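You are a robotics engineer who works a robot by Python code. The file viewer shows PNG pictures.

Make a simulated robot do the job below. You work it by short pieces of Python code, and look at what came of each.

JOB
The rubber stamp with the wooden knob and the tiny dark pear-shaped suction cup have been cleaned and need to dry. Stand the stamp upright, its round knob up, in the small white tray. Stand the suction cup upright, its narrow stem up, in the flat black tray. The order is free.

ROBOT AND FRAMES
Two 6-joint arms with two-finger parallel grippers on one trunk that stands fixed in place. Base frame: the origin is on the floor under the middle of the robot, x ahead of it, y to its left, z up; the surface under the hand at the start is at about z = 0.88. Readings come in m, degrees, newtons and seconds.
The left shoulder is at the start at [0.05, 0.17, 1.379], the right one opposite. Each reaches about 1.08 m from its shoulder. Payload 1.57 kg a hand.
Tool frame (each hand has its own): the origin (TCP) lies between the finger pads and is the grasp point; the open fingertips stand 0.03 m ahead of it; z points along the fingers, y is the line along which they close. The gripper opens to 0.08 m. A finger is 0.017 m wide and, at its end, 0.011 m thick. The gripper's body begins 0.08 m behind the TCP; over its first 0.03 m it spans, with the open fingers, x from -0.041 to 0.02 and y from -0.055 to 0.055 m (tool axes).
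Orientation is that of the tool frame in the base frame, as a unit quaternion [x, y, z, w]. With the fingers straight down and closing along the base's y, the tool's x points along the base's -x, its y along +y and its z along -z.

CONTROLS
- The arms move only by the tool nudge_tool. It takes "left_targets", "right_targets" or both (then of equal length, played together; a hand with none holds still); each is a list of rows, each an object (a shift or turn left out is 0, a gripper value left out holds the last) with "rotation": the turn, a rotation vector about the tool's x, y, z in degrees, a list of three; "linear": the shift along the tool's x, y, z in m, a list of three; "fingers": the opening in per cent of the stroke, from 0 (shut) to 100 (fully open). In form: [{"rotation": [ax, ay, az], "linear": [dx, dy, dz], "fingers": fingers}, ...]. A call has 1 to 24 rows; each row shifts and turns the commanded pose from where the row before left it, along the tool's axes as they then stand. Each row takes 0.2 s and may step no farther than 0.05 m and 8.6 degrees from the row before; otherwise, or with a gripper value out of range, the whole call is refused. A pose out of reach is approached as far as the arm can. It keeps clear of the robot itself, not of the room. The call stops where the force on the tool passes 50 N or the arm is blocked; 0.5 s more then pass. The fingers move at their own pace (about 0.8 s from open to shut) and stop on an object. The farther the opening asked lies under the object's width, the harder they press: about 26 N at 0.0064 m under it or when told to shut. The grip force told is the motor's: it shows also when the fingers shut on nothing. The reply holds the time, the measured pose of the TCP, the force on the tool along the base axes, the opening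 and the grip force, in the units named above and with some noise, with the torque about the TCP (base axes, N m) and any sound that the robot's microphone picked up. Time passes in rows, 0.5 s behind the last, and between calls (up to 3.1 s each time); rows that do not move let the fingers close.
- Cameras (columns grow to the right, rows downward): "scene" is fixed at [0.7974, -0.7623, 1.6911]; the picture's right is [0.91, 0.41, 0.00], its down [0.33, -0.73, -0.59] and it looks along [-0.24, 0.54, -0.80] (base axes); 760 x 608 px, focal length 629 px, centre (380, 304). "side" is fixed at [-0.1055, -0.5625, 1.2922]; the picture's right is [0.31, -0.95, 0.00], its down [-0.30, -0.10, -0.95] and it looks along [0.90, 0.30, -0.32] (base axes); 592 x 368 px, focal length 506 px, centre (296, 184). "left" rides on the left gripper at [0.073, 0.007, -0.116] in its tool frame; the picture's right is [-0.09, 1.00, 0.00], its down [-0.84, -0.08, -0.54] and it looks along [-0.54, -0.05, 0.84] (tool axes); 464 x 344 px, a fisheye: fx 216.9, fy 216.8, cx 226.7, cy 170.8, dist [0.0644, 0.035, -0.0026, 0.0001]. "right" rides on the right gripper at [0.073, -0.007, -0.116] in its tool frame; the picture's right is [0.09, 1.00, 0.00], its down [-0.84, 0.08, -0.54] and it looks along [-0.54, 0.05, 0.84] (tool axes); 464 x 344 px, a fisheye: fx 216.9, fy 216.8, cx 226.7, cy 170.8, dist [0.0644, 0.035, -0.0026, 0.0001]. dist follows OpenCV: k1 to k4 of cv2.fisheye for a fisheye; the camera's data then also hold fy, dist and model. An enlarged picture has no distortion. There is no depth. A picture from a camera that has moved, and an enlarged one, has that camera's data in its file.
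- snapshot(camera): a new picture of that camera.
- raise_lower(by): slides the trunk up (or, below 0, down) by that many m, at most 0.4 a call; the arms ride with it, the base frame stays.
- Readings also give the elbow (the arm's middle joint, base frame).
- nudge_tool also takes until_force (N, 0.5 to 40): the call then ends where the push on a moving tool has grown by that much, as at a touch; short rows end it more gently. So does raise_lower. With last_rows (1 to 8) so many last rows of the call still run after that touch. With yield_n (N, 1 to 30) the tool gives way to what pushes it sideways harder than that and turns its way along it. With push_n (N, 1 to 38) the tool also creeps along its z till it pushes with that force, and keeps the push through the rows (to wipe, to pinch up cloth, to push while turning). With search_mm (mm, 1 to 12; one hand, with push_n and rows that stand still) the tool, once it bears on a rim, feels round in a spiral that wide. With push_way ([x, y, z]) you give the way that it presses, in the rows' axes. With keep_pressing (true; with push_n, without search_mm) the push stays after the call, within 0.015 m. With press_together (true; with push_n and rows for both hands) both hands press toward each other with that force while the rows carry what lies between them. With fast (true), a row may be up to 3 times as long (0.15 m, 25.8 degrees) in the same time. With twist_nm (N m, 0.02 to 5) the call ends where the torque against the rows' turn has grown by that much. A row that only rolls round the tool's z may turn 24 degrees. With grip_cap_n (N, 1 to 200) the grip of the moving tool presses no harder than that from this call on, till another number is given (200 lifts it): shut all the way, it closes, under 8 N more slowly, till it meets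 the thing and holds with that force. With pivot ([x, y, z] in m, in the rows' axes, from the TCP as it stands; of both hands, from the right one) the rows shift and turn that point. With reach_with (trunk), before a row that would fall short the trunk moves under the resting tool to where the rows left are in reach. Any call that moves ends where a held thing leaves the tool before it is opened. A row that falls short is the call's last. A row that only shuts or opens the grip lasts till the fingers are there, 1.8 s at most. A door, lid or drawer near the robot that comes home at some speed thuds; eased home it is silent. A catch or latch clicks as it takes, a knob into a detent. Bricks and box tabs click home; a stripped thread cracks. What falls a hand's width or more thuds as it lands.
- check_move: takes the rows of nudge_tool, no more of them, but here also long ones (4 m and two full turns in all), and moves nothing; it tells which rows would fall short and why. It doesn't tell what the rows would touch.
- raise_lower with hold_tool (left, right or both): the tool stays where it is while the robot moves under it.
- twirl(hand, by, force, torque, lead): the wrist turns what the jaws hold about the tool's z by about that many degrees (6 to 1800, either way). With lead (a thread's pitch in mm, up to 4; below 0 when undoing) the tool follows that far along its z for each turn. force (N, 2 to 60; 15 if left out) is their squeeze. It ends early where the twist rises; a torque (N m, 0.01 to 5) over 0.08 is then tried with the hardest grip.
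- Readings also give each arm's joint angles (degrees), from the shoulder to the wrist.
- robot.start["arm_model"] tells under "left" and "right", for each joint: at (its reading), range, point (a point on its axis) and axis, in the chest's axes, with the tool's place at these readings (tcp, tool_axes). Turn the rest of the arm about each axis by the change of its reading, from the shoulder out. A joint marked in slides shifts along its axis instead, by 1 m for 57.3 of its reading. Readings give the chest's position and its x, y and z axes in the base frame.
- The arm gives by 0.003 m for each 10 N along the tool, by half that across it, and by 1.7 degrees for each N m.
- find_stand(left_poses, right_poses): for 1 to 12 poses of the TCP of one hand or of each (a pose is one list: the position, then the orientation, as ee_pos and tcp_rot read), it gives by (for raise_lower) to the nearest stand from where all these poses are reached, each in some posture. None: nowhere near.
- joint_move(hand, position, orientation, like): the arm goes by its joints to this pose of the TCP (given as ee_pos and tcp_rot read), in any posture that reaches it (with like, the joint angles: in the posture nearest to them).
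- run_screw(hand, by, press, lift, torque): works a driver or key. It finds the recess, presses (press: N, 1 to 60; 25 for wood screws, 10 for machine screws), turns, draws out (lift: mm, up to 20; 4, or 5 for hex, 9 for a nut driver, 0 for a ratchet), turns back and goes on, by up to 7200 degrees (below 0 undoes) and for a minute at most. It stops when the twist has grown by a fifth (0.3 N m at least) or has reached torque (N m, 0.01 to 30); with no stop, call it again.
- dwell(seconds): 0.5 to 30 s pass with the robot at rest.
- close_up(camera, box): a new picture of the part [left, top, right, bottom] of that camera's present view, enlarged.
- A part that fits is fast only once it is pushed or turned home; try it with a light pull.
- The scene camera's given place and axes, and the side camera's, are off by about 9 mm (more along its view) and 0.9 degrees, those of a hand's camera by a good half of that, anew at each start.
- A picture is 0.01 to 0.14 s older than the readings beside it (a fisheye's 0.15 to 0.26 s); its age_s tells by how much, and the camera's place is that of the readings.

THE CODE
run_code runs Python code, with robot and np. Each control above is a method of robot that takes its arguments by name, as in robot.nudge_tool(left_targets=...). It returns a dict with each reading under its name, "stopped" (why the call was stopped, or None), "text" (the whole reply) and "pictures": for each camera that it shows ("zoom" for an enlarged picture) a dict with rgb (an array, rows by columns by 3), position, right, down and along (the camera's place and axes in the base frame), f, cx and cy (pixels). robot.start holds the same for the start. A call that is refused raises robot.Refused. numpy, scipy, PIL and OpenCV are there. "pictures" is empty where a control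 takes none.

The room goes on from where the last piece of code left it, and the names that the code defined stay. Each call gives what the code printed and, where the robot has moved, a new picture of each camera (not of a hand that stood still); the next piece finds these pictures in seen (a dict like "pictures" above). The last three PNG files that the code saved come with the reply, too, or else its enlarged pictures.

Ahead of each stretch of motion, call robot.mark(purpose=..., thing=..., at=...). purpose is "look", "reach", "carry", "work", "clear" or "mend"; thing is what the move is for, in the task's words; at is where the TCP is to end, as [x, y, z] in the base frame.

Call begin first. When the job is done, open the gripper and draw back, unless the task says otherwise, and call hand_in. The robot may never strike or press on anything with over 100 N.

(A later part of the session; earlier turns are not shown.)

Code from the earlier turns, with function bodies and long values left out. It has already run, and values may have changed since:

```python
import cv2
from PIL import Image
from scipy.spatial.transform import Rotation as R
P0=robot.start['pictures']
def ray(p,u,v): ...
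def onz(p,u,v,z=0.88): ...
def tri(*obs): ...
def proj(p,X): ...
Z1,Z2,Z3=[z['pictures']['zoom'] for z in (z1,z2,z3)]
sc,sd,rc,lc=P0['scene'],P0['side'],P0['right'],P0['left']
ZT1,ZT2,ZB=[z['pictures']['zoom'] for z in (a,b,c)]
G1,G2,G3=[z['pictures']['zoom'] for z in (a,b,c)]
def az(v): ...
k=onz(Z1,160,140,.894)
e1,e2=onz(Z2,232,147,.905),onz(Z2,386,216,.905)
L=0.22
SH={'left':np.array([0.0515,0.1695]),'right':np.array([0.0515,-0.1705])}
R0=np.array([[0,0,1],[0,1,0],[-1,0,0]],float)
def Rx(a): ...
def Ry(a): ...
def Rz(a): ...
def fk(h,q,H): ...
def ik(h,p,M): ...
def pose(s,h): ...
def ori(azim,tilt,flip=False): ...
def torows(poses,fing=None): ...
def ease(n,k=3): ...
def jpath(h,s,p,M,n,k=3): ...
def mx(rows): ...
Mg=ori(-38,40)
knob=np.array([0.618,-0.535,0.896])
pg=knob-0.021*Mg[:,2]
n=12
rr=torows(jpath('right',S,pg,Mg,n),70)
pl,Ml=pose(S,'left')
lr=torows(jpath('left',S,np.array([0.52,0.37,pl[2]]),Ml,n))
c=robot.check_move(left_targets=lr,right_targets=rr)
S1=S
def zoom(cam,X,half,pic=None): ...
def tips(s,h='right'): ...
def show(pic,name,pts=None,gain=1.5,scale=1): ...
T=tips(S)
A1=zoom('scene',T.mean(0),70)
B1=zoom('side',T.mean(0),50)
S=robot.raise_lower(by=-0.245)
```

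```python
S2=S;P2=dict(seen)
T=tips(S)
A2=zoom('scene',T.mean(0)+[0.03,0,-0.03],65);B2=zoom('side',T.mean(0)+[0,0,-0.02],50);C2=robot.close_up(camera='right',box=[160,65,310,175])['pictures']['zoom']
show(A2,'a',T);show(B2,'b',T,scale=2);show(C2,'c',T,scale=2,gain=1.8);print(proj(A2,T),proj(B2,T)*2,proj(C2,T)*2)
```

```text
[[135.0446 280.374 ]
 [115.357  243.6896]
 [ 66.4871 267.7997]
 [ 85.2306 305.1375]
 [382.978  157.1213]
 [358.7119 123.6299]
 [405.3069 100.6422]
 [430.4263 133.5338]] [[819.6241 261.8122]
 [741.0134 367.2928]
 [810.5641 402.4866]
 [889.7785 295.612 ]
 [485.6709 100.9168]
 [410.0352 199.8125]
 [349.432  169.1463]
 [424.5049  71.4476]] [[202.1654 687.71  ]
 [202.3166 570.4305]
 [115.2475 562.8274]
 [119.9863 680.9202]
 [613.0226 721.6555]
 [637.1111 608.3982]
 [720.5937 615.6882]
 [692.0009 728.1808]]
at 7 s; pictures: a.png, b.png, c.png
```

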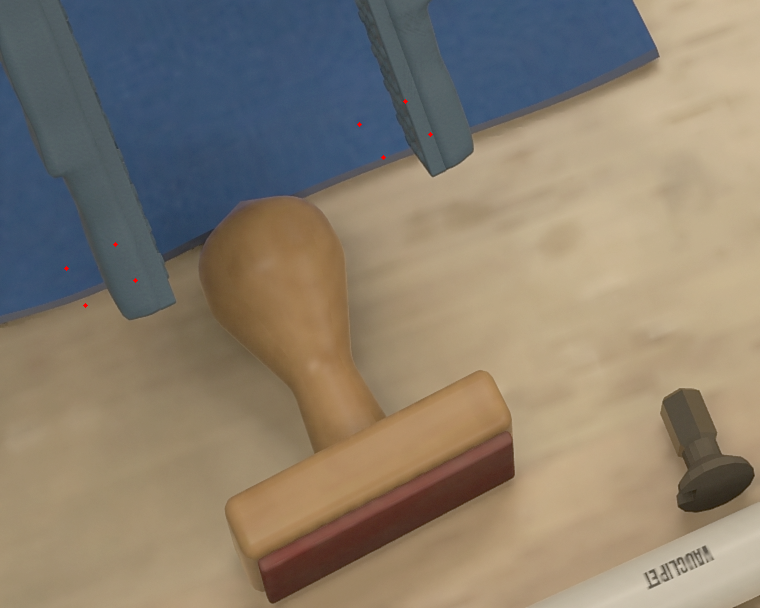

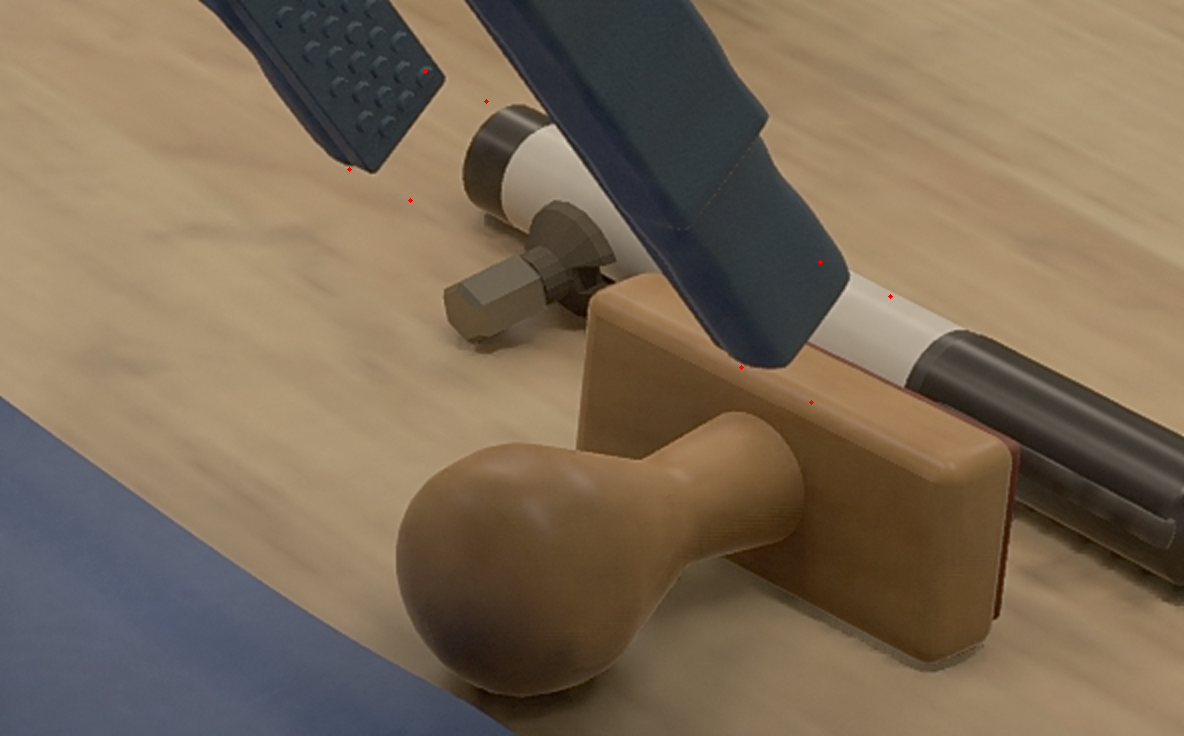

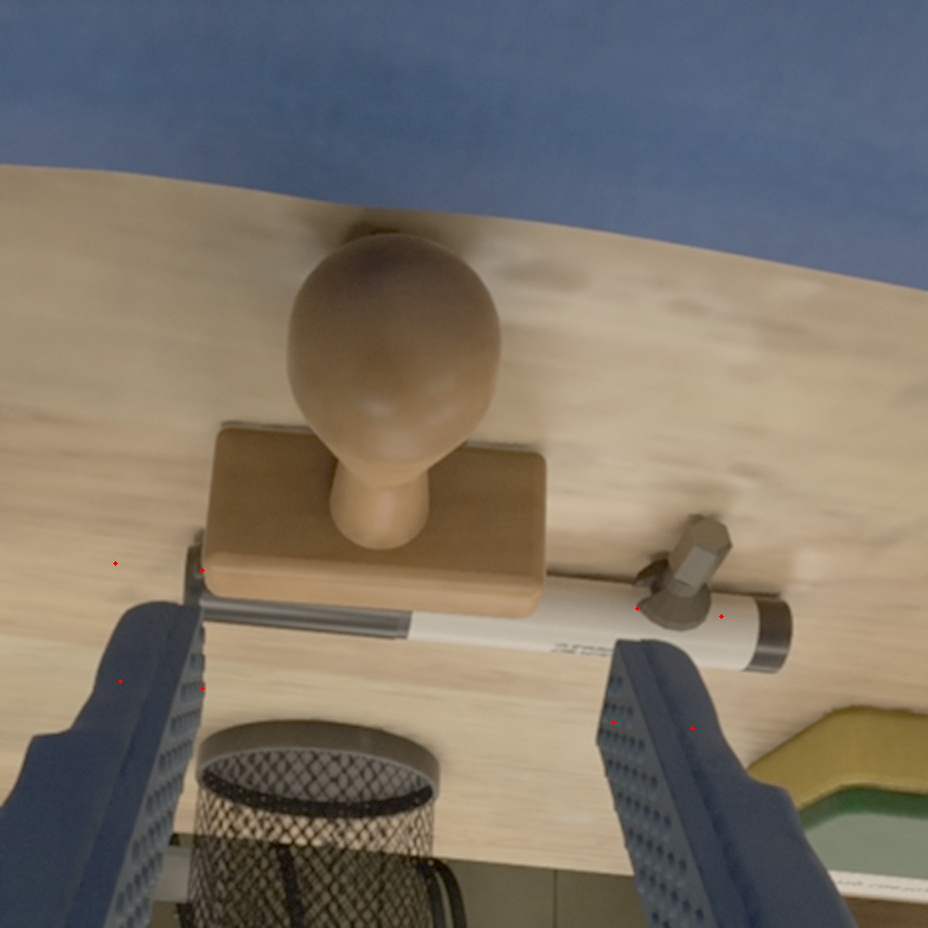

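```python
from scipy.optimize import least_squares
CAMS=['scene','side','right','left']
def corr(pic,e):
    B=np.stack([pic['right'],pic['down'],pic['along']],1)
    q=dict(pic);B2_=B@R.from_rotvec(e[3:]).as_matrix()
    q['position']=pic['position']+B@e[:3];q['right'],q['down'],q['along']=B2_.T
    return q
print({k:v for k,v in C2.items() if k!='rgb'},{k:v for k,v in P2['right'].items() if k!='rgb'})
# finger obs: cam,pic,state,sx,sy,u,v
FO=[('scene',A1,S1,-1,-1,278,399),('scene',A1,S1,-1,1,603,255),('scene',A1,S1,1,1,576,231),
('side',B1,S1,-1,1,193,121),('side',B1,S1,1,1,154,170),
('scene',A2,S2,-1,-1,175,302),('scene',A2,S2,-1,1,434,177),('scene',A2,S2,1,1,411,146),
('side',B2,S2,-1,1,222.5,39),('side',B2,S2,1,1,186.5,86.5),
('right',C2,S2,1,-1,100.5,303),('right',C2,S2,1,1,308.5,320.5),('right',C2,S2,-1,1,298.5,371),
('scene',G1,robot.start,-1,1,539,335),('scene',G1,robot.start,1,1,495,317),
('side',G2,None,0,0,0,0)][:-1]
PO={'knob':[('scene',A2,272,270,3),('side',B2,261,284,2),('right',C2,196.5,170.5,2),('right',Z3,272,121,3)],
'stem':[('side',B2,231.5,157,1.5),('right',C2,355,266.5,1.5),('scene',A2,680,399,4),('right',Z3,315,320,4)],
'cloth':[('scene',A2,659,57,3),('right',P2['right'],336,96,1.5),('right',rc,227,162,1),('side',sd,373,267.5,1)],
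'cloth2':[('scene',sc,328,284,1),('side',sd,181,316,1),('right',rc,357,73,1)],
'w1':[('scene',ZT1,59,322,3),('side',ZT2,286,317,3)],
'w2':[('scene',ZT1,361,237,3),('side',ZT2,224,209,3),('left',lc,112,32,1.5)],
'w3':[('scene',ZT1,452,379,3),('side',ZT2,386,180,3),('left',lc,95,67,1.5)],
'w4':[('scene',ZT1,141,473,3),('side',ZT2,461,279,3),('left',lc,44,33,1.5)],
'b1':[('scene',ZT1,401,179,3),('side',ZT2,160,206,3),('left',lc,133,31,1.5)],
'b4':[('scene',ZT1,555,416,3),('side',ZT2,415,157,3),('left',lc,102,87,1.5)],
'b2':[('side',ZT2,103,93,3),('left',lc,213,89,1.5)],
'b3':[('side',ZT2,329,56,3),('left',lc,175,137,1.5)],
}
def bundle():
    names=list(PO);x0=np.r_[np.zeros(24),0.0078,0.03,np.concatenate([tri(*[(o[1],o[2],o[3]) for o in PO[n]])[0] for n in names])]
    def res(x):
        E={c:x[6*i:6*i+6] for i,c in enumerate(CAMS)};r=[]
        for c in CAMS:
            k=1 if c in('scene','side') else .55
            r+=list(E[c][:3]/(.006*k))+list(E[c][3:]/np.radians(.6*k))
        r+=[(x[24]-.008)/.001,(x[25]-.03)/.0007]
        for c,pic,s,sx,sy,u,v in FO:
            p,M=pose(s,'right');X=p+M@np.array([sx*x[24],sy*s['right_gripper_width']/2,x[25]])
            d=np.linalg.norm(X-pic['position']);sg=np.hypot(1.5,pic['f']*.0005/d)
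            r+=list((proj(corr(pic,E[c]),X)[0]-[u,v])/sg)
        for i,n in enumerate(names):
            X=x[26+3*i:29+3*i]
            for c,pic,u,v,sg in PO[n]:
                if c in('right','left'): sg=np.hypot(sg,pic['f']*.0005/np.linalg.norm(X-pic['position']))
                r+=list((proj(corr(pic,E[c]),X)[0]-[u,v])/sg)
        return np.array(r)
    o=least_squares(res,x0,loss='soft_l1',x_scale=0.01);x=o.x
    E={c:x[6*i:6*i+6] for i,c in enumerate(CAMS)}
    cov=np.linalg.inv(o.jac.T@o.jac);sd_=np.sqrt(np.diag(cov))
    X={n:x[26+3*i:29+3*i] for i,n in enumerate(names)}
    for c in CAMS: print(c,E[c][:3],np.degrees(E[c][3:]))
    print('finger',x[24:26],'rms',np.sqrt(np.mean(o.fun**2)),'max',np.abs(o.fun).max(),np.abs(o.fun).argmax())
    for i,n in enumerate(names): print(n,X[n],sd_[26+3*i:29+3*i])
    return E,X
E,X=bundle()
a=corr(A2,E['scene']);zt=X['knob'][2]+0.011
e1,e2=onz(a,260,560,zt),onz(a,510,432,zt);print(e1,e2,az(e2-e1)-90,az((e1+e2)/2-X['knob']))
c=corr(C2,E['right']);zt=X['knob'][2]-0.015
e1,e2=onz(c,228,426,zt),onz(c,538,453,zt);print(e1,e2,az(e2-e1)-90,az((e1+e2)/2-X['knob']))
p,M=pose(S,'right');print(M.T@(X['knob']-p),p+0.021*M[:,2])
show(robot.close_up(camera='scene',box=[570,480,720,600])['pictures']['zoom'],'a')
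```

```text
{'position': array([ 0.4987, -0.4529,  1.0073]), 'right': array([ 0.5599,  0.8263, -0.0612]), 'down': array([ 0.2781, -0.1177,  0.9533]), 'along': array([ 0.7806, -0.5508, -0.2956]), 'f': 607.6, 'cx': 204.5, 'cy': 390.3, 'age_s': 0.236} {'position': array([ 0.4987, -0.4529,  1.0073]), 'right': array([ 0.5599,  0.8263, -0.0612]), 'down': array([ 0.2781, -0.1177,  0.9533]), 'along': array([ 0.7806, -0.5508, -0.2956]), 'f': 216.9, 'cx': 226.7, 'cy': 170.8, 'fy': 216.8, 'dist': array([ 0.0644,  0.035 , -0.0026,  0.0001]), 'model': 'fisheye', 'age_s': 0.236}
scene [-0.0041  0.0063  0.0062] [ 0.6462 -0.5439 -0.0585]
side [0.004  0.0018 0.0099] [-0.0287  0.3367  0.6567]
right [ 0.0001 -0.0027 -0.0084] [0.0428 0.3775 0.3743]
left [-0.0012  0.0018 -0.0019] [-0.0814 -0.1531 -0.0979]
finger [0.008  0.0298] rms 0.6670620112536855 max 2.9843579043067114 36
knob [ 0.6084 -0.5364  0.8967] [0.0007 0.0006 0.0009]
stem [ 0.6985 -0.5223  0.8863] [0.0011 0.0006 0.001 ]
cloth [ 0.6631 -0.4529  0.8864] [0.0009 0.0009 0.0016]
cloth2 [ 0.4425 -0.2182  0.8851] [0.0018 0.0018 0.0022]
w1 [ 0.5812 -0.1034  0.8934] [0.0017 0.0019 0.002 ]
w2 [ 0.6698 -0.0161  0.894 ] [0.0019 0.0023 0.0022]
w3 [ 0.7223 -0.0706  0.894 ] [0.0018 0.0023 0.0023]
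w4 [ 0.6343 -0.1578  0.8939] [0.0016 0.0017 0.0019]
b1 [0.674  0.0226 0.8899] [0.002  0.0025 0.0024]
b4 [ 0.7609 -0.0671  0.8895] [0.0019 0.0023 0.0025]
b2 [0.7955 0.1437 0.8906] [0.0035 0.0035 0.0032]
b3 [0.8829 0.0558 0.8905] [0.0044 0.0035 0.0034]
[ 0.6366 -0.5939  0.9077] [ 0.6719 -0.5493  0.9077] -38.39595316441734 -37.49896123213357
[ 0.9162 -0.7168  0.8817] [ 1.1082 -0.5046  0.8817] -42.136263875988384 -10.424539422914043
[ 0.0377 -0.0052  0.0589] [ 0.6151 -0.5351  0.95  ]
at 7 s; pictures: a.png
```

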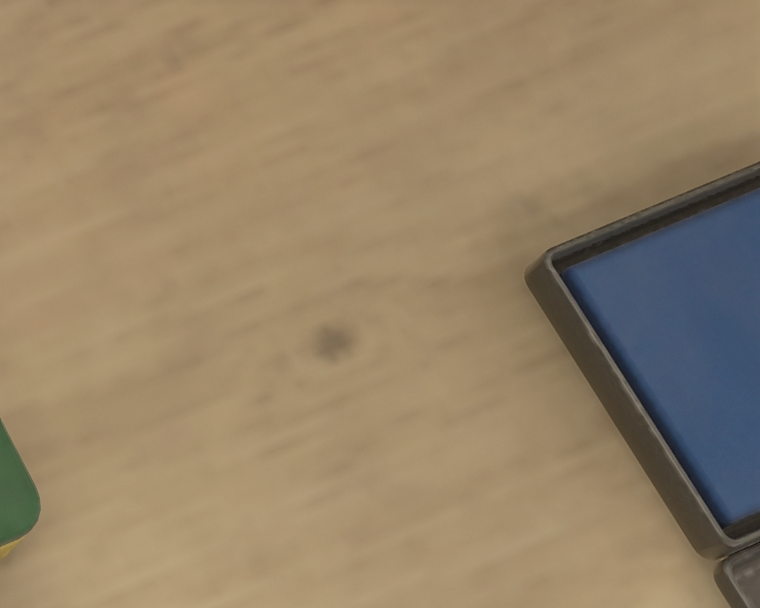

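```python
def shift(s,p1,M1=None,n=2,fing=None,**kw):
    p,M=pose(s,'right');M1=M if M1 is None else M1
    rows=torows(jpath('right',s,p1,M1,n),fing)
    return robot.nudge_tool(right_targets=rows,**kw)
def brief(s):
    p,M=pose(s,'right')
    print('t',s['t'],'stop',s['stopped'],'p',p,'az %.1f tilt %.1f yz %.3f'%(az(M[:,2]),np.degrees(np.arccos(-M[2,2])),M[2,1]),'F',s['right_contact_force'],'T',s['right_ft_torque'],'w',s['right_gripper_width'],'grip',s['right_finger_force'],'q',s['right_joint angles'])
    for l in s['text'].split('\n'):
        if not l.startswith(('t:','left','right','trunk','chest')): print('  >',l)
knob=X['knob'].copy();pg=knob-0.021*Mg[:,2]
robot.mark(purpose='reach',thing='rubber stamp',at=pg.tolist())
S=shift(S,pg,Mg);brief(S)
S=robot.raise_lower(by=float(pg[2]-S['right_ee_pos'][2]),until_force=6);brief(S);print(pg)
S3=S;T=tips(S)
A3=zoom('scene',knob+[0.04,-0.01,0],65);B3=zoom('side',knob+[0,0,0.015],50);C3=robot.close_up(camera='right',box=[160,95,310,205])['pictures']['zoom']
show(corr(A3,E['scene']),'a',T);show(corr(B3,E['side']),'b',T,scale=2);show(corr(C3,E['right']),'c',T,scale=2,gain=1.8)
```

```text
t 7.5 stop None p [ 0.5991 -0.5299  0.9646] az -38.0 tilt 40.0 yz 0.001 F [0.1, 0.1, -0.1] T [0.01, -0.01, 0.02] w 0.0561 grip 0.1 q [32.0, 0.0, 3.3, 3.3, -5.1, -50.2, 8.1]
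t 11.2 stop None p [ 0.5981 -0.5295  0.9135] az -38.4 tilt 40.0 yz -0.002 F [0.0, -0.6, 0.1] T [0.01, -0.01, -0.03] w 0.0561 grip 0.0 q [32.0, 0.0, 3.2, 3.2, -5.2, -50.1, 8.1]
[ 0.5978 -0.5281  0.9128]
at 11 s; pictures: scene, right, left, side, a.png, b.png, c.png
```

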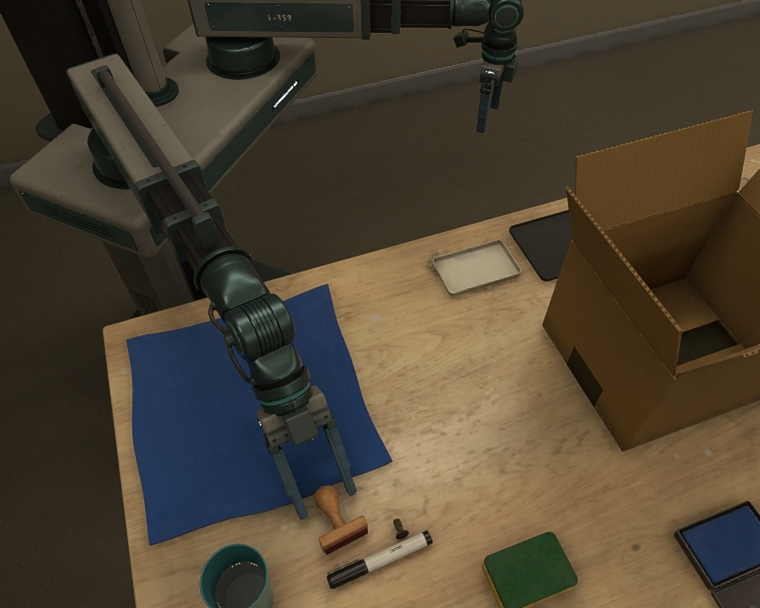

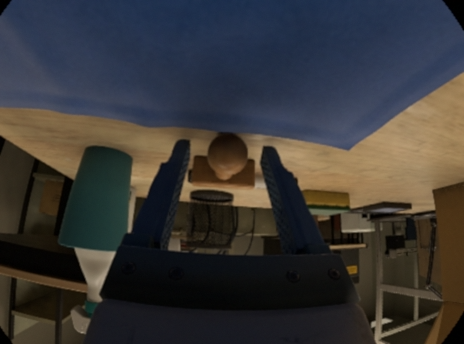

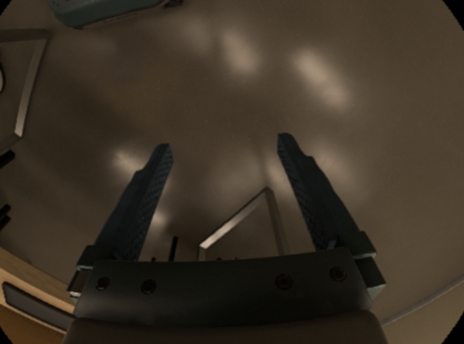

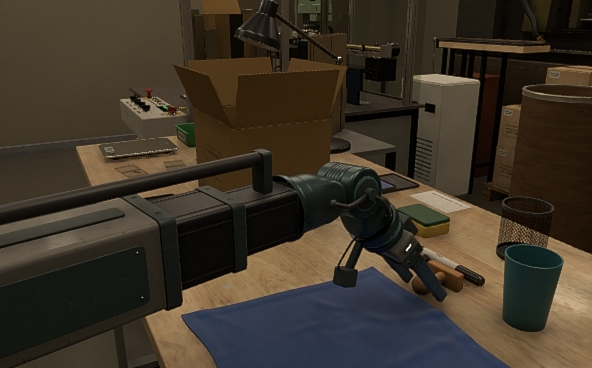

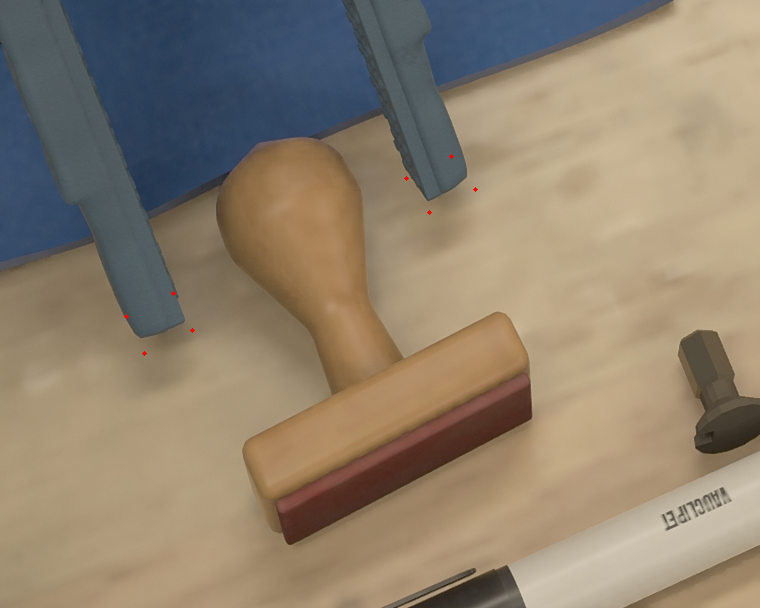

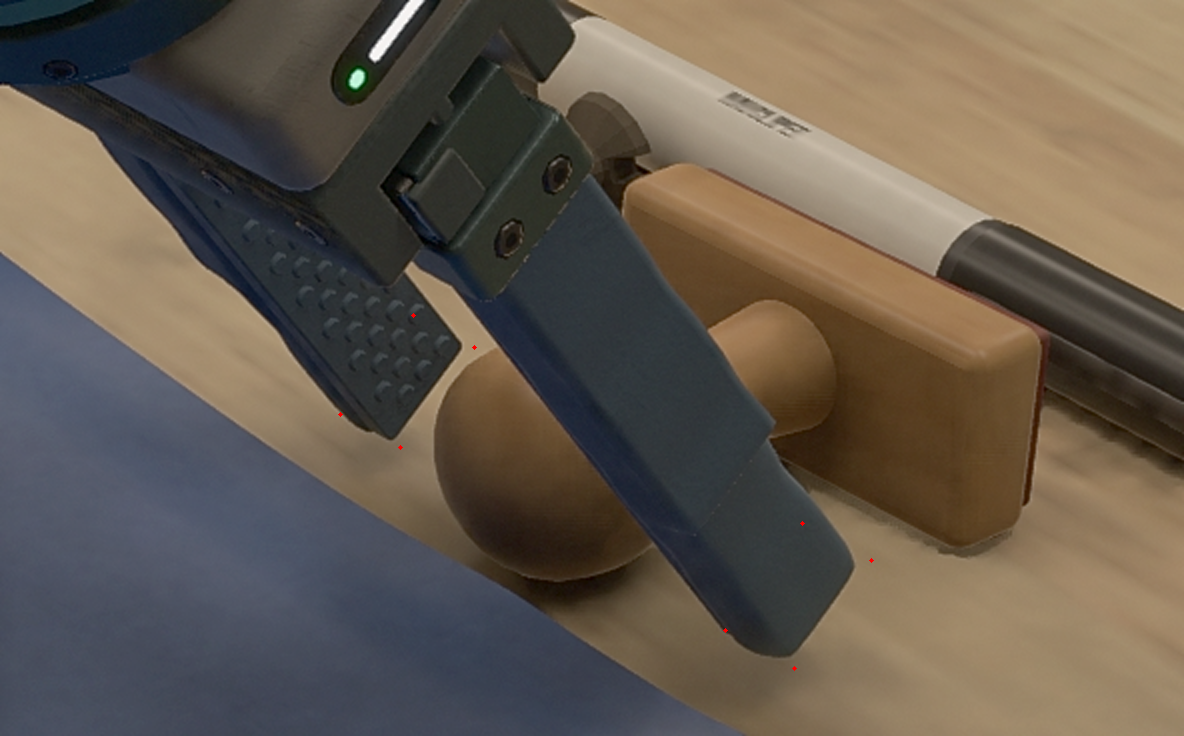

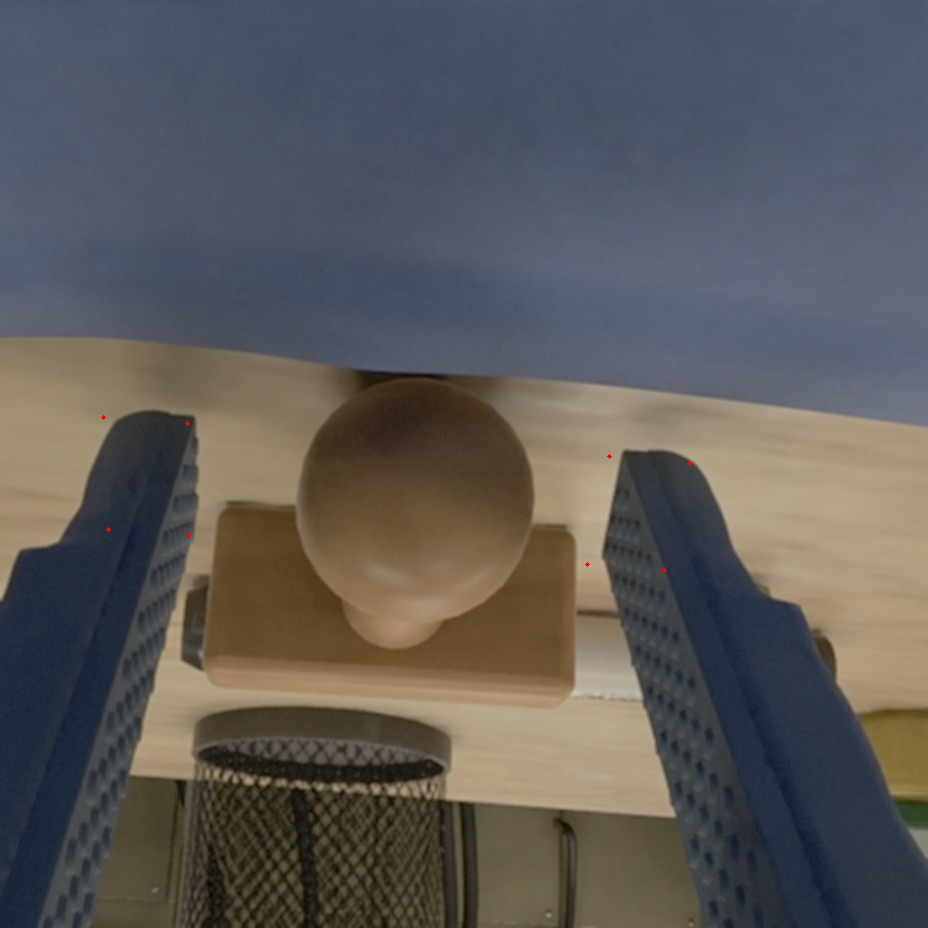

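```python
a=corr(A3,E['scene']);b=corr(B3,E['side'])
c4=tri((a,429,201),(b,461/2,346/2));c5=tri((a,406,170),(b,391/2,439/2));print(c4,c5)
p,M=pose(S,'right');print(M.T@(knob-(c4[0]+c5[0])/2))
for i in range(4):
    s=robot.snapshot(camera='right');print(s['pictures']['right']['position'],s['text'][:200])
print(seen['right']['position'],p+M@np.array([.073,-.007,-.116]))
```

```text
(array([ 0.6347, -0.5217,  0.8965]), [0.0002, 0.0002]) (array([ 0.6249, -0.5142,  0.8863]), [0.0, 0.0])
[ 0.0007 -0.0278 -0.0075]
[ 0.4911 -0.4533  0.9543] taken
[ 0.4911 -0.4533  0.9543] taken
[ 0.4911 -0.4533  0.9543] taken
[ 0.4911 -0.4533  0.9543] taken
[ 0.4911 -0.4533  0.9543] [ 0.4914 -0.4541  0.9554]
at 11 s; pictures: none, as the robot has not moved
```

```python
S=robot.nudge_tool(right_targets=[{'fingers':0}]);brief(S);Sg=S
# placing pose
Mp=ori(-45,50,True);wc=(X['w1']+X['w2']+X['w3']+X['w4'])/4
pp=np.array([wc[0],wc[1],0.883+0.059])-0.0225*Mp[:,2];print(wc,pp)
robot.mark(purpose='carry',thing='rubber stamp',at=pp.tolist())
if 0.025<S['right_gripper_width']<0.035:
    S=robot.raise_lower(by=0.09);brief(S)
p,M=pose(S,'right');k=p+0.0225*M[:,2]
A4=zoom('scene',k+[0.02,-0.01,0],65);B4=zoom('side',k+[0,0,0.005],50);C4=robot.close_up(camera='right',box=[160,95,310,205])['pictures']['zoom'];S4=S
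show(A4,'a');show(B4,'b',scale=2);show(C4,'c',scale=2,gain=1.8)
```

```text
t 12.7 stop None p [ 0.5984 -0.5295  0.9138] az -38.1 tilt 40.1 yz 0.000 F [0.8, -0.1, 1.8] T [-0.01, -0.07, 0.02] w 0.0293 grip 25.9 q [31.9, 0.0, 3.2, 3.2, -5.2, -50.2, 8.1]
[ 0.6519 -0.087   0.8938] [ 0.6397 -0.0748  0.9565]
t 14.2 stop None p [ 0.5988 -0.529   1.0022] az -38.4 tilt 40.0 yz -0.002 F [0.2, -0.5, -1.0] T [-0.01, 0.03, 0.0] w 0.0293 grip 26.1 q [31.9, 0.0, 3.3, 3.3, -5.3, -50.2, 8.2]
at 14 s; pictures: scene, right, left, side, a.png, b.png, c.png
```

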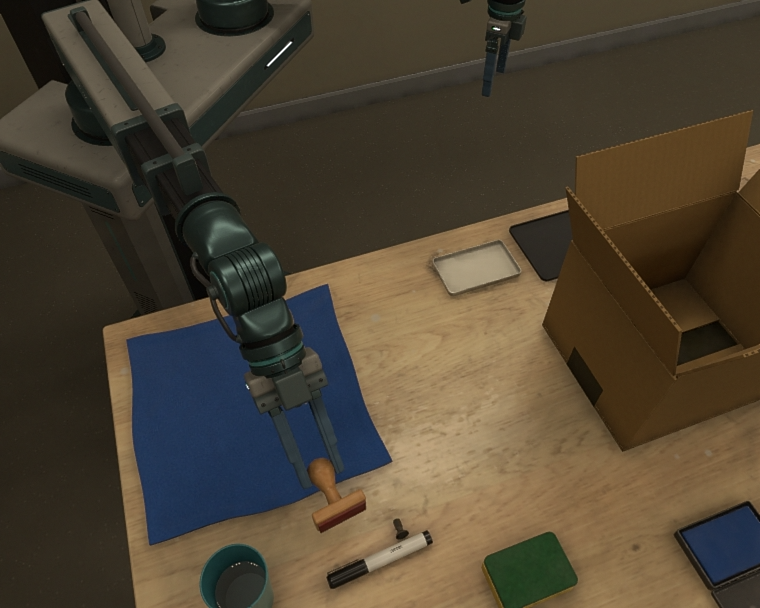

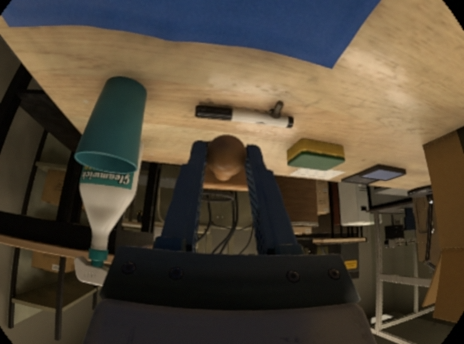

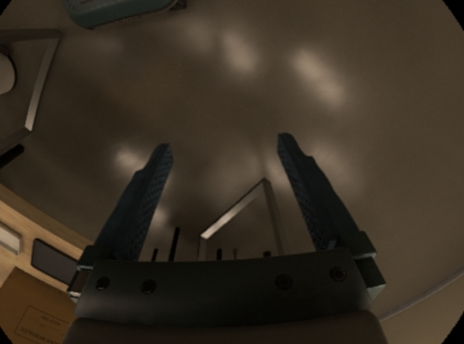

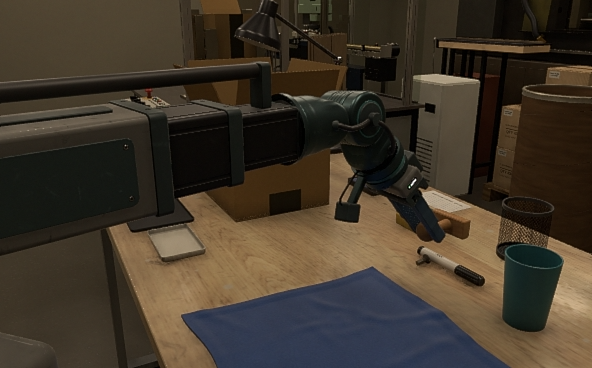

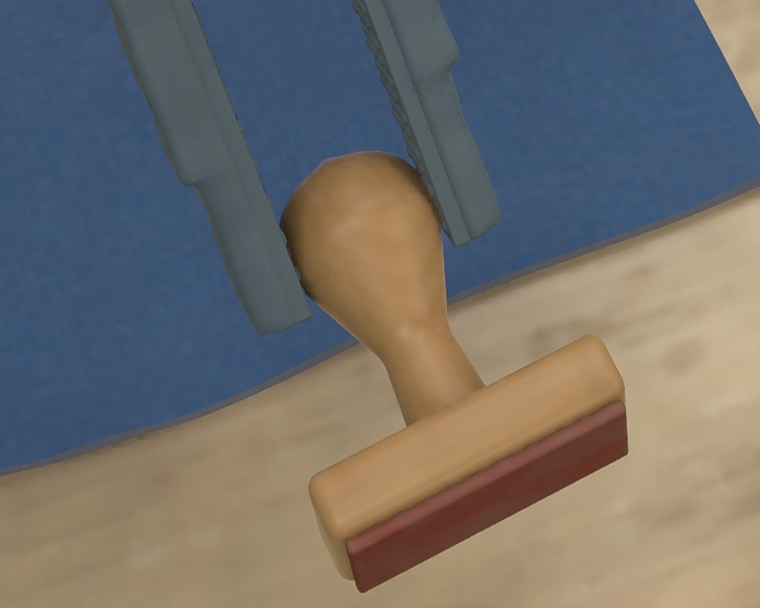

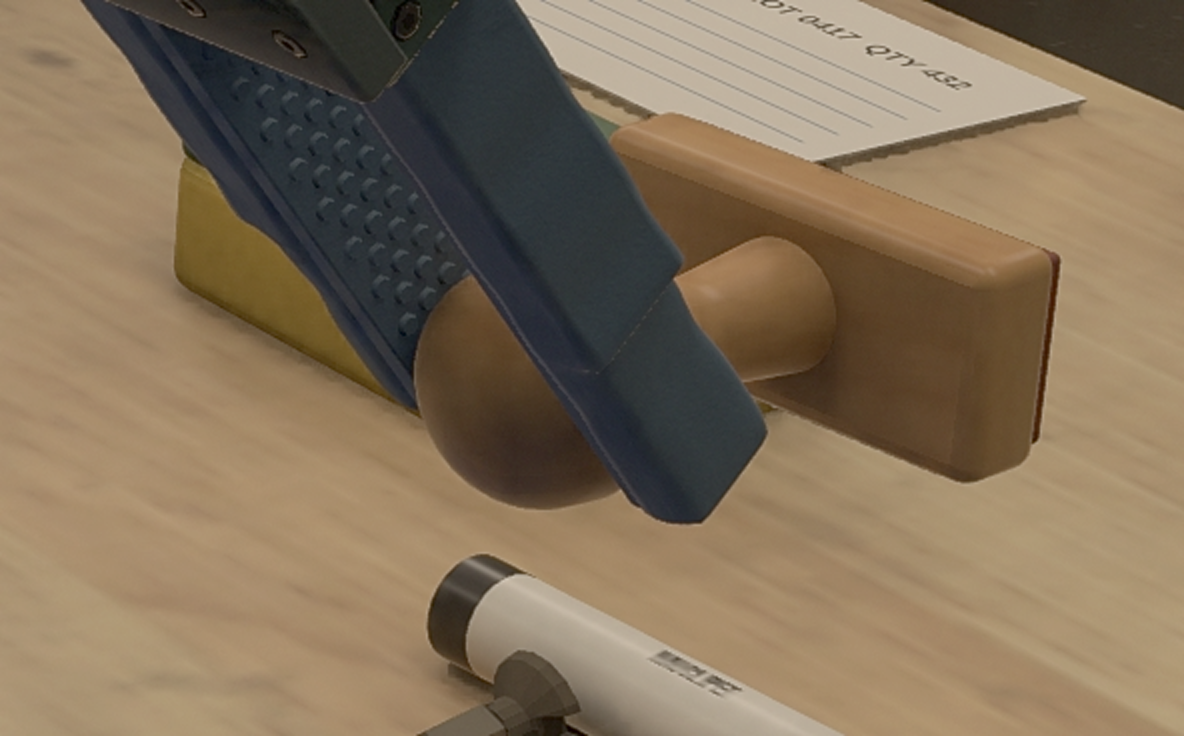

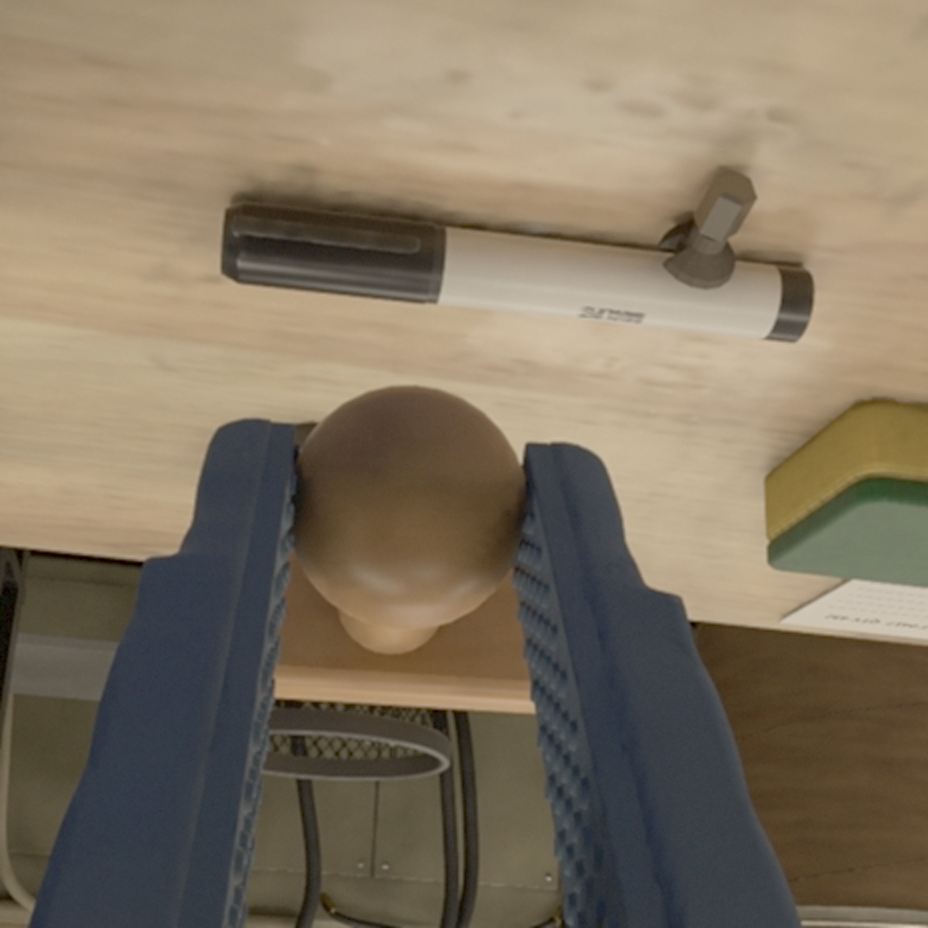

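```python
a=corr(A4,E['scene']);b=corr(B4,E['side'])
t1=tri((a,347,541),(b,530,127));t2=tri((a,361,592),(b,519.5,220.5));kk=tri((a,361,232),(b,272,190));print(t1,t2,kk)
t3=onz(a,624,402,t1[0][2]);t4=onz(a,628,454,t2[0][2]);bc=(t1[0]+t2[0]+t3+t4)/4
ax=kk[0]-bc;print(ax,np.linalg.norm(ax),az(-ax),np.degrees(np.arcsin(ax[2]/np.linalg.norm(ax))))
p,M=pose(S,'right');at=M.T@ax/np.linalg.norm(ax);print(at,Mp@at,M.T@(kk[0]-p))
def atr(M):
    a=az(M[:,2]);t=np.degrees(np.arccos(-M[2,2]));r=az((ori(a,t).T@M)[:,0]);return np.array([a,t,r])
def cpath(s,p1,o1,n,k=2,r0=None):
    p,M=pose(s,'right');o0=atr(M)
    if r0 is not None: o0[2]+=360*round((r0-o0[2])/360)
    H=p[2]-L*M[2,2];out=[]
    for t in ease(n,k):
        o=o0+(np.array(o1)-o0)*t;Mi=ori(o[0],o[1])@Rz(o[2]);pi=p+(p1-p)*t;pi[2]=H+L*Mi[2,2];out.append((pi,Mi))
    return out
path=cpath(S,pp,(-45,50,-180),24)
for pi,Mi in path[::3]: print(pi,ik('right',pi,Mi)[0],pi+Mi@(M.T@(bc-p)))
rows=torows(path);print(mx(rows));print(robot.check_move(right_targets=rows)['text'])
```

```text
(array([ 0.6376, -0.5961,  0.9983]), [0.0009, 0.0009]) (array([ 0.6386, -0.5966,  0.9723]), [0.0005, 0.0005]) (array([ 0.6088, -0.5374,  0.9858]), [0.0001, 0.0001])
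[-0.0469  0.0362  0.0005] 0.059246127728260344 -37.65111733713583 0.43624461746468474
[ 0.7608 -0.0095 -0.6489] [0.001  0.0123 0.9999] [ 0.0006 -0.0004  0.021 ]
[ 0.5988 -0.529   1.0022] [-31.8152   0.5135  -5.4624 -50.2885  -8.3013] [ 0.6557 -0.5736  0.9853]
[ 0.6025 -0.4877  1.0045] [-27.303    0.494   -9.9361 -50.0859   1.2847] [ 0.6659 -0.5224  0.9875]
[ 0.6081 -0.4258  1.0079] [-19.903    0.4711 -17.2514 -50.7672  14.9216] [ 0.6766 -0.4447  0.9865]
[ 0.6137 -0.3638  1.0115] [-11.8908   0.457  -24.7381 -52.8125  28.2703] [ 0.6812 -0.3685  0.9811]
[ 0.6193 -0.3019  1.0151] [ -3.5392   0.4524 -31.708  -56.2013  42.1055] [ 0.6801 -0.2965  0.973 ]
[ 0.6248 -0.2399  1.0189] [  4.8008   0.4577 -37.6692 -60.653   57.0302] [ 0.6743 -0.2306  0.9644]
[ 0.6304 -0.178   1.0227] [ 12.7814   0.4725 -42.4598 -65.7382  73.3217] [ 0.6658 -0.1716  0.9578]
[ 0.636  -0.1161  1.0266] [ 20.1361   0.496  -46.1782 -71.0351  90.9778] [ 0.6567 -0.119   0.9554]
[ 0.6397 -0.0748  1.0293] [ 24.6143   0.5159 -48.1662 -74.5235 103.4344] [ 0.6516 -0.0868  0.957 ]
(np.float64(0.020772204861138538), np.float64(7.991444611855718))
every row is in reach
at 14 s; pictures: scene, side
```

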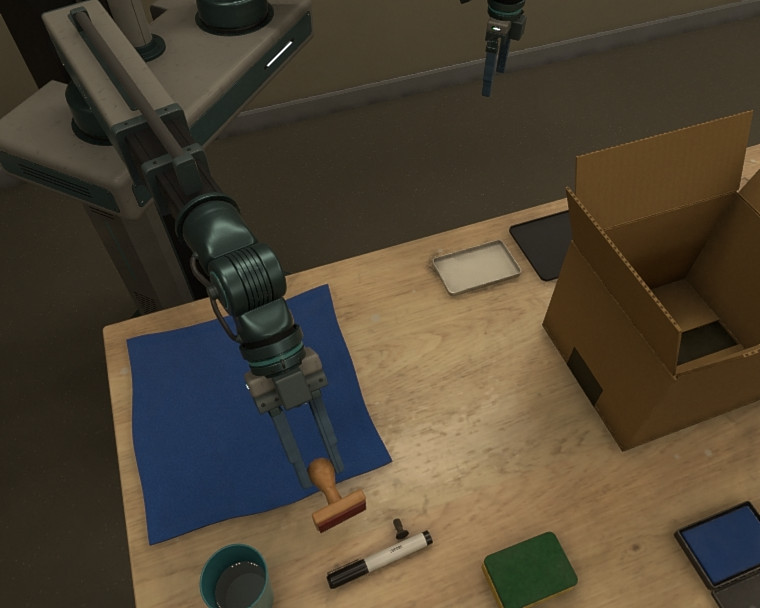

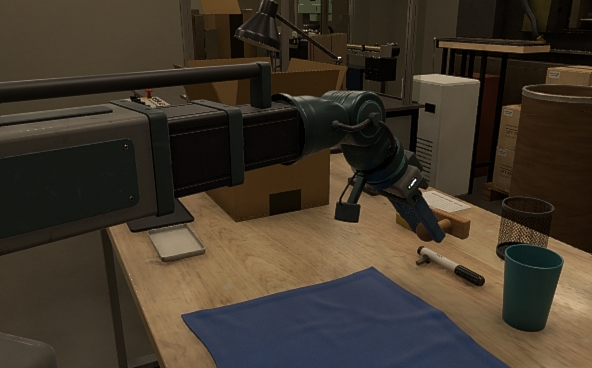

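```python
bt=M.T@(bc-p)
robot.mark(purpose='carry',thing='rubber stamp',at=pp.tolist())
S=robot.nudge_tool(right_targets=rows);brief(S);S5=S
p,M=pose(S,'right');k=p+0.0225*M[:,2];print(p+M@bt,M@at)
T=tips(S)
A5=zoom('scene',k+[0,0,-0.06],65);B5=zoom('side',k+[0,0,-0.06],75);C5=robot.close_up(camera='right',box=[130,110,330,260])['pictures']['zoom']
show(corr(A5,E['scene']),'a',T);show(corr(B5,E['side']),'b',T,scale=2);show(C5,'c',scale=2,gain=1.8)
```

```text
t 20.0 stop None p [ 0.6366 -0.0738  1.0295] az -44.8 tilt 50.3 yz -0.004 F [0.1, 0.5, -0.6] T [0.02, 0.01, 0.01] w 0.0293 grip 26.0 q [-24.7, 0.0, 3.3, 3.3, -48.3, -74.4, -103.1]
[ 0.6489 -0.0859  0.9573] [-0.0048  0.0132  0.9999]
at 20 s; pictures: scene, right, side, a.png, b.png, c.png
```

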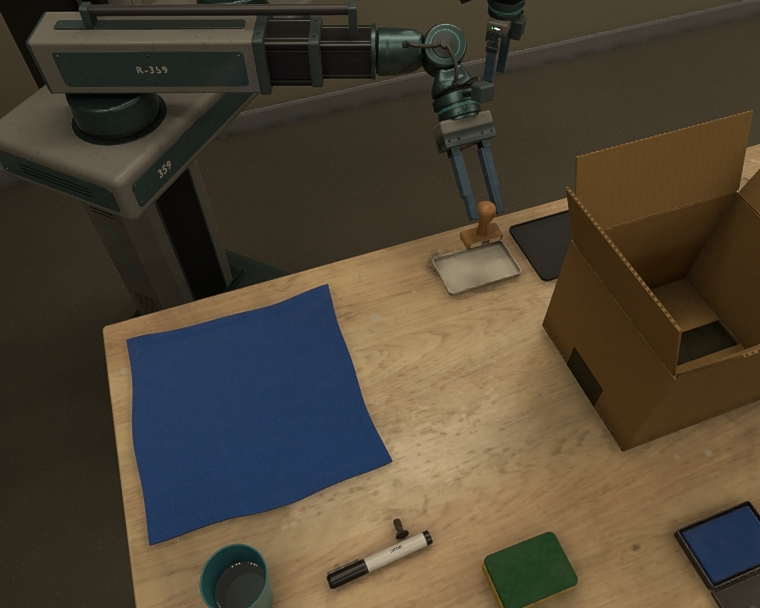

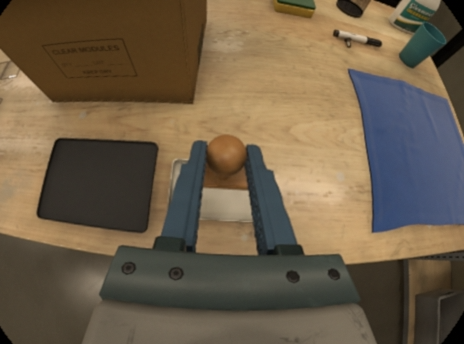

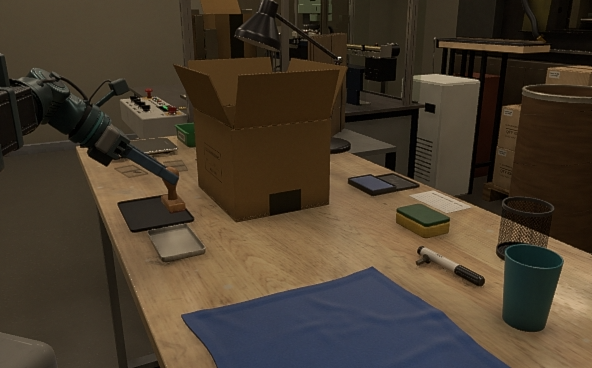

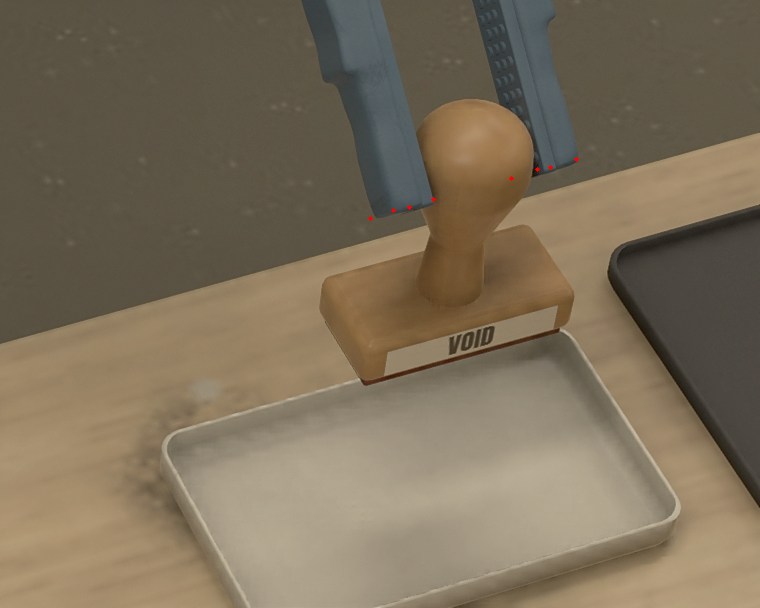

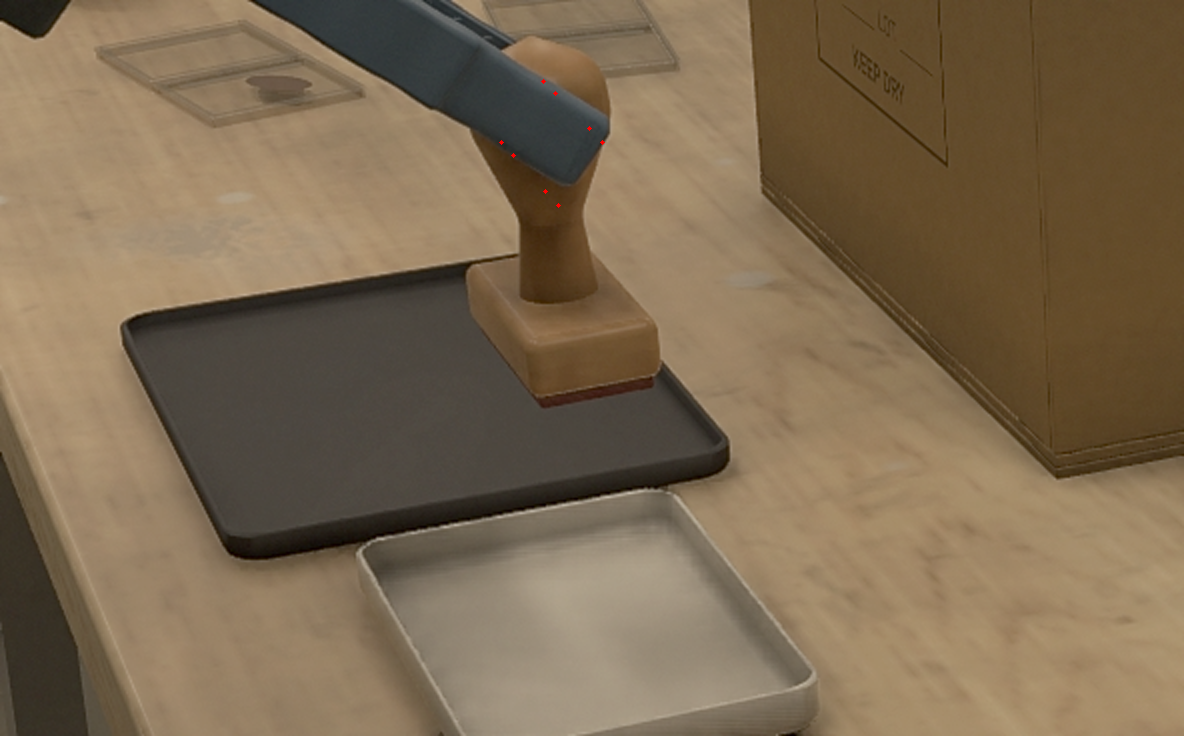

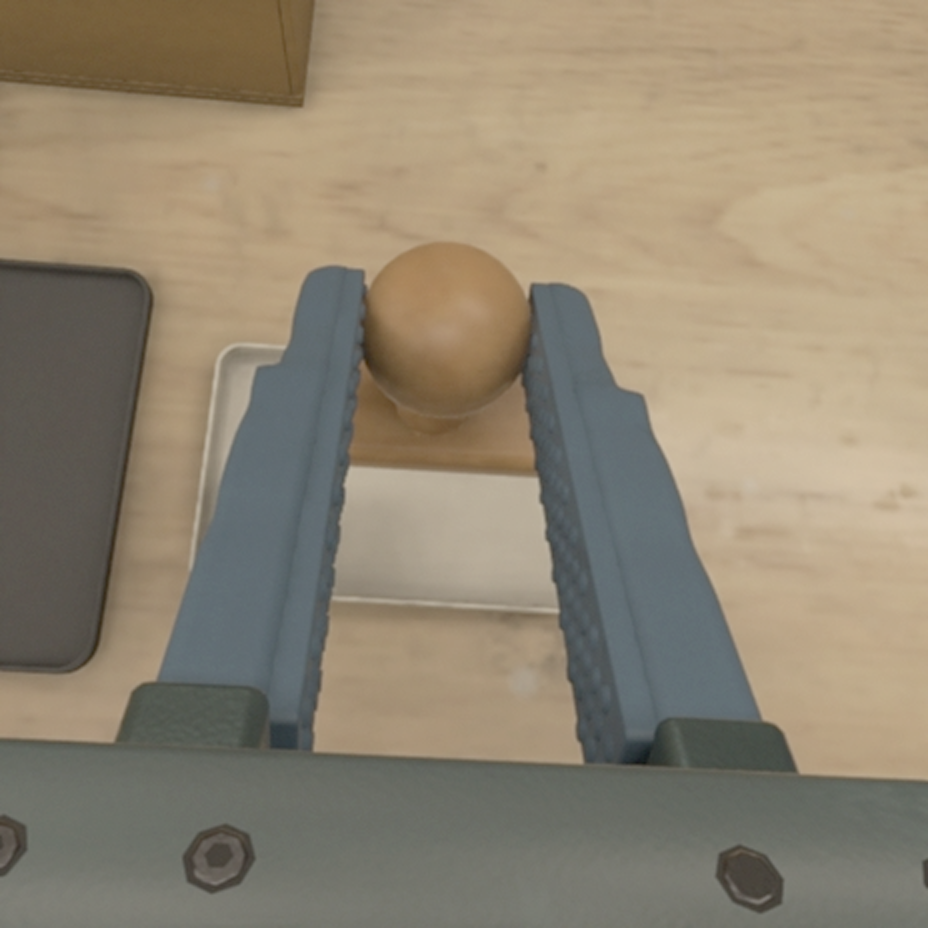

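```python
P5=dict(seen)
a=corr(A5,E['scene']);b=corr(B5,E['side'])
print(tri((a,475,155),(b,270,54)),tri((a,366,384),(b,326.5,193)))
S=robot.raise_lower(by=-0.06);brief(S)
S=robot.raise_lower(by=-0.022,until_force=3);brief(S);S6=S
p,M=pose(S,'right');print(p+M@bt)
k=p+0.0225*M[:,2]
A6=zoom('scene',k+[0,0,-0.03],65);B6=zoom('side',k+[0,0,-0.03],60)
show(A6,'a');show(B6,'b',scale=2)
```

```text
(array([ 0.6517, -0.0884,  1.0191]), [0.0008, 0.0008]) (array([ 0.6401, -0.1189,  0.9591]), [0.0, 0.0])
t 21.3 stop None p [ 0.6373 -0.0745  0.9714] az -44.7 tilt 50.2 yz -0.005 F [0.1, -0.4, 0.8] T [0.0, 0.03, 0.01] w 0.0293 grip 25.6 q [-24.7, 0.0, 3.2, 3.2, -48.3, -74.4, -103.1]
t 22.9 stop the force on the tool changed by as much as was asked; the commanded pose is now the measured one p [ 0.6368 -0.0726  0.9584] az -44.9 tilt 50.2 yz -0.003 F [-0.3, -0.3, 1.1] T [0.02, 0.01, -0.01] w 0.0293 grip 26.1 q [-24.7, 0.0, 3.2, 3.2, -48.4, -74.4, -103.1]
  > stopped: the force on the tool changed by as much as was asked; the commanded pose is now the measured one
[ 0.6489 -0.0847  0.8862]
at 23 s; pictures: scene, right, left, side, a.png, b.png
```

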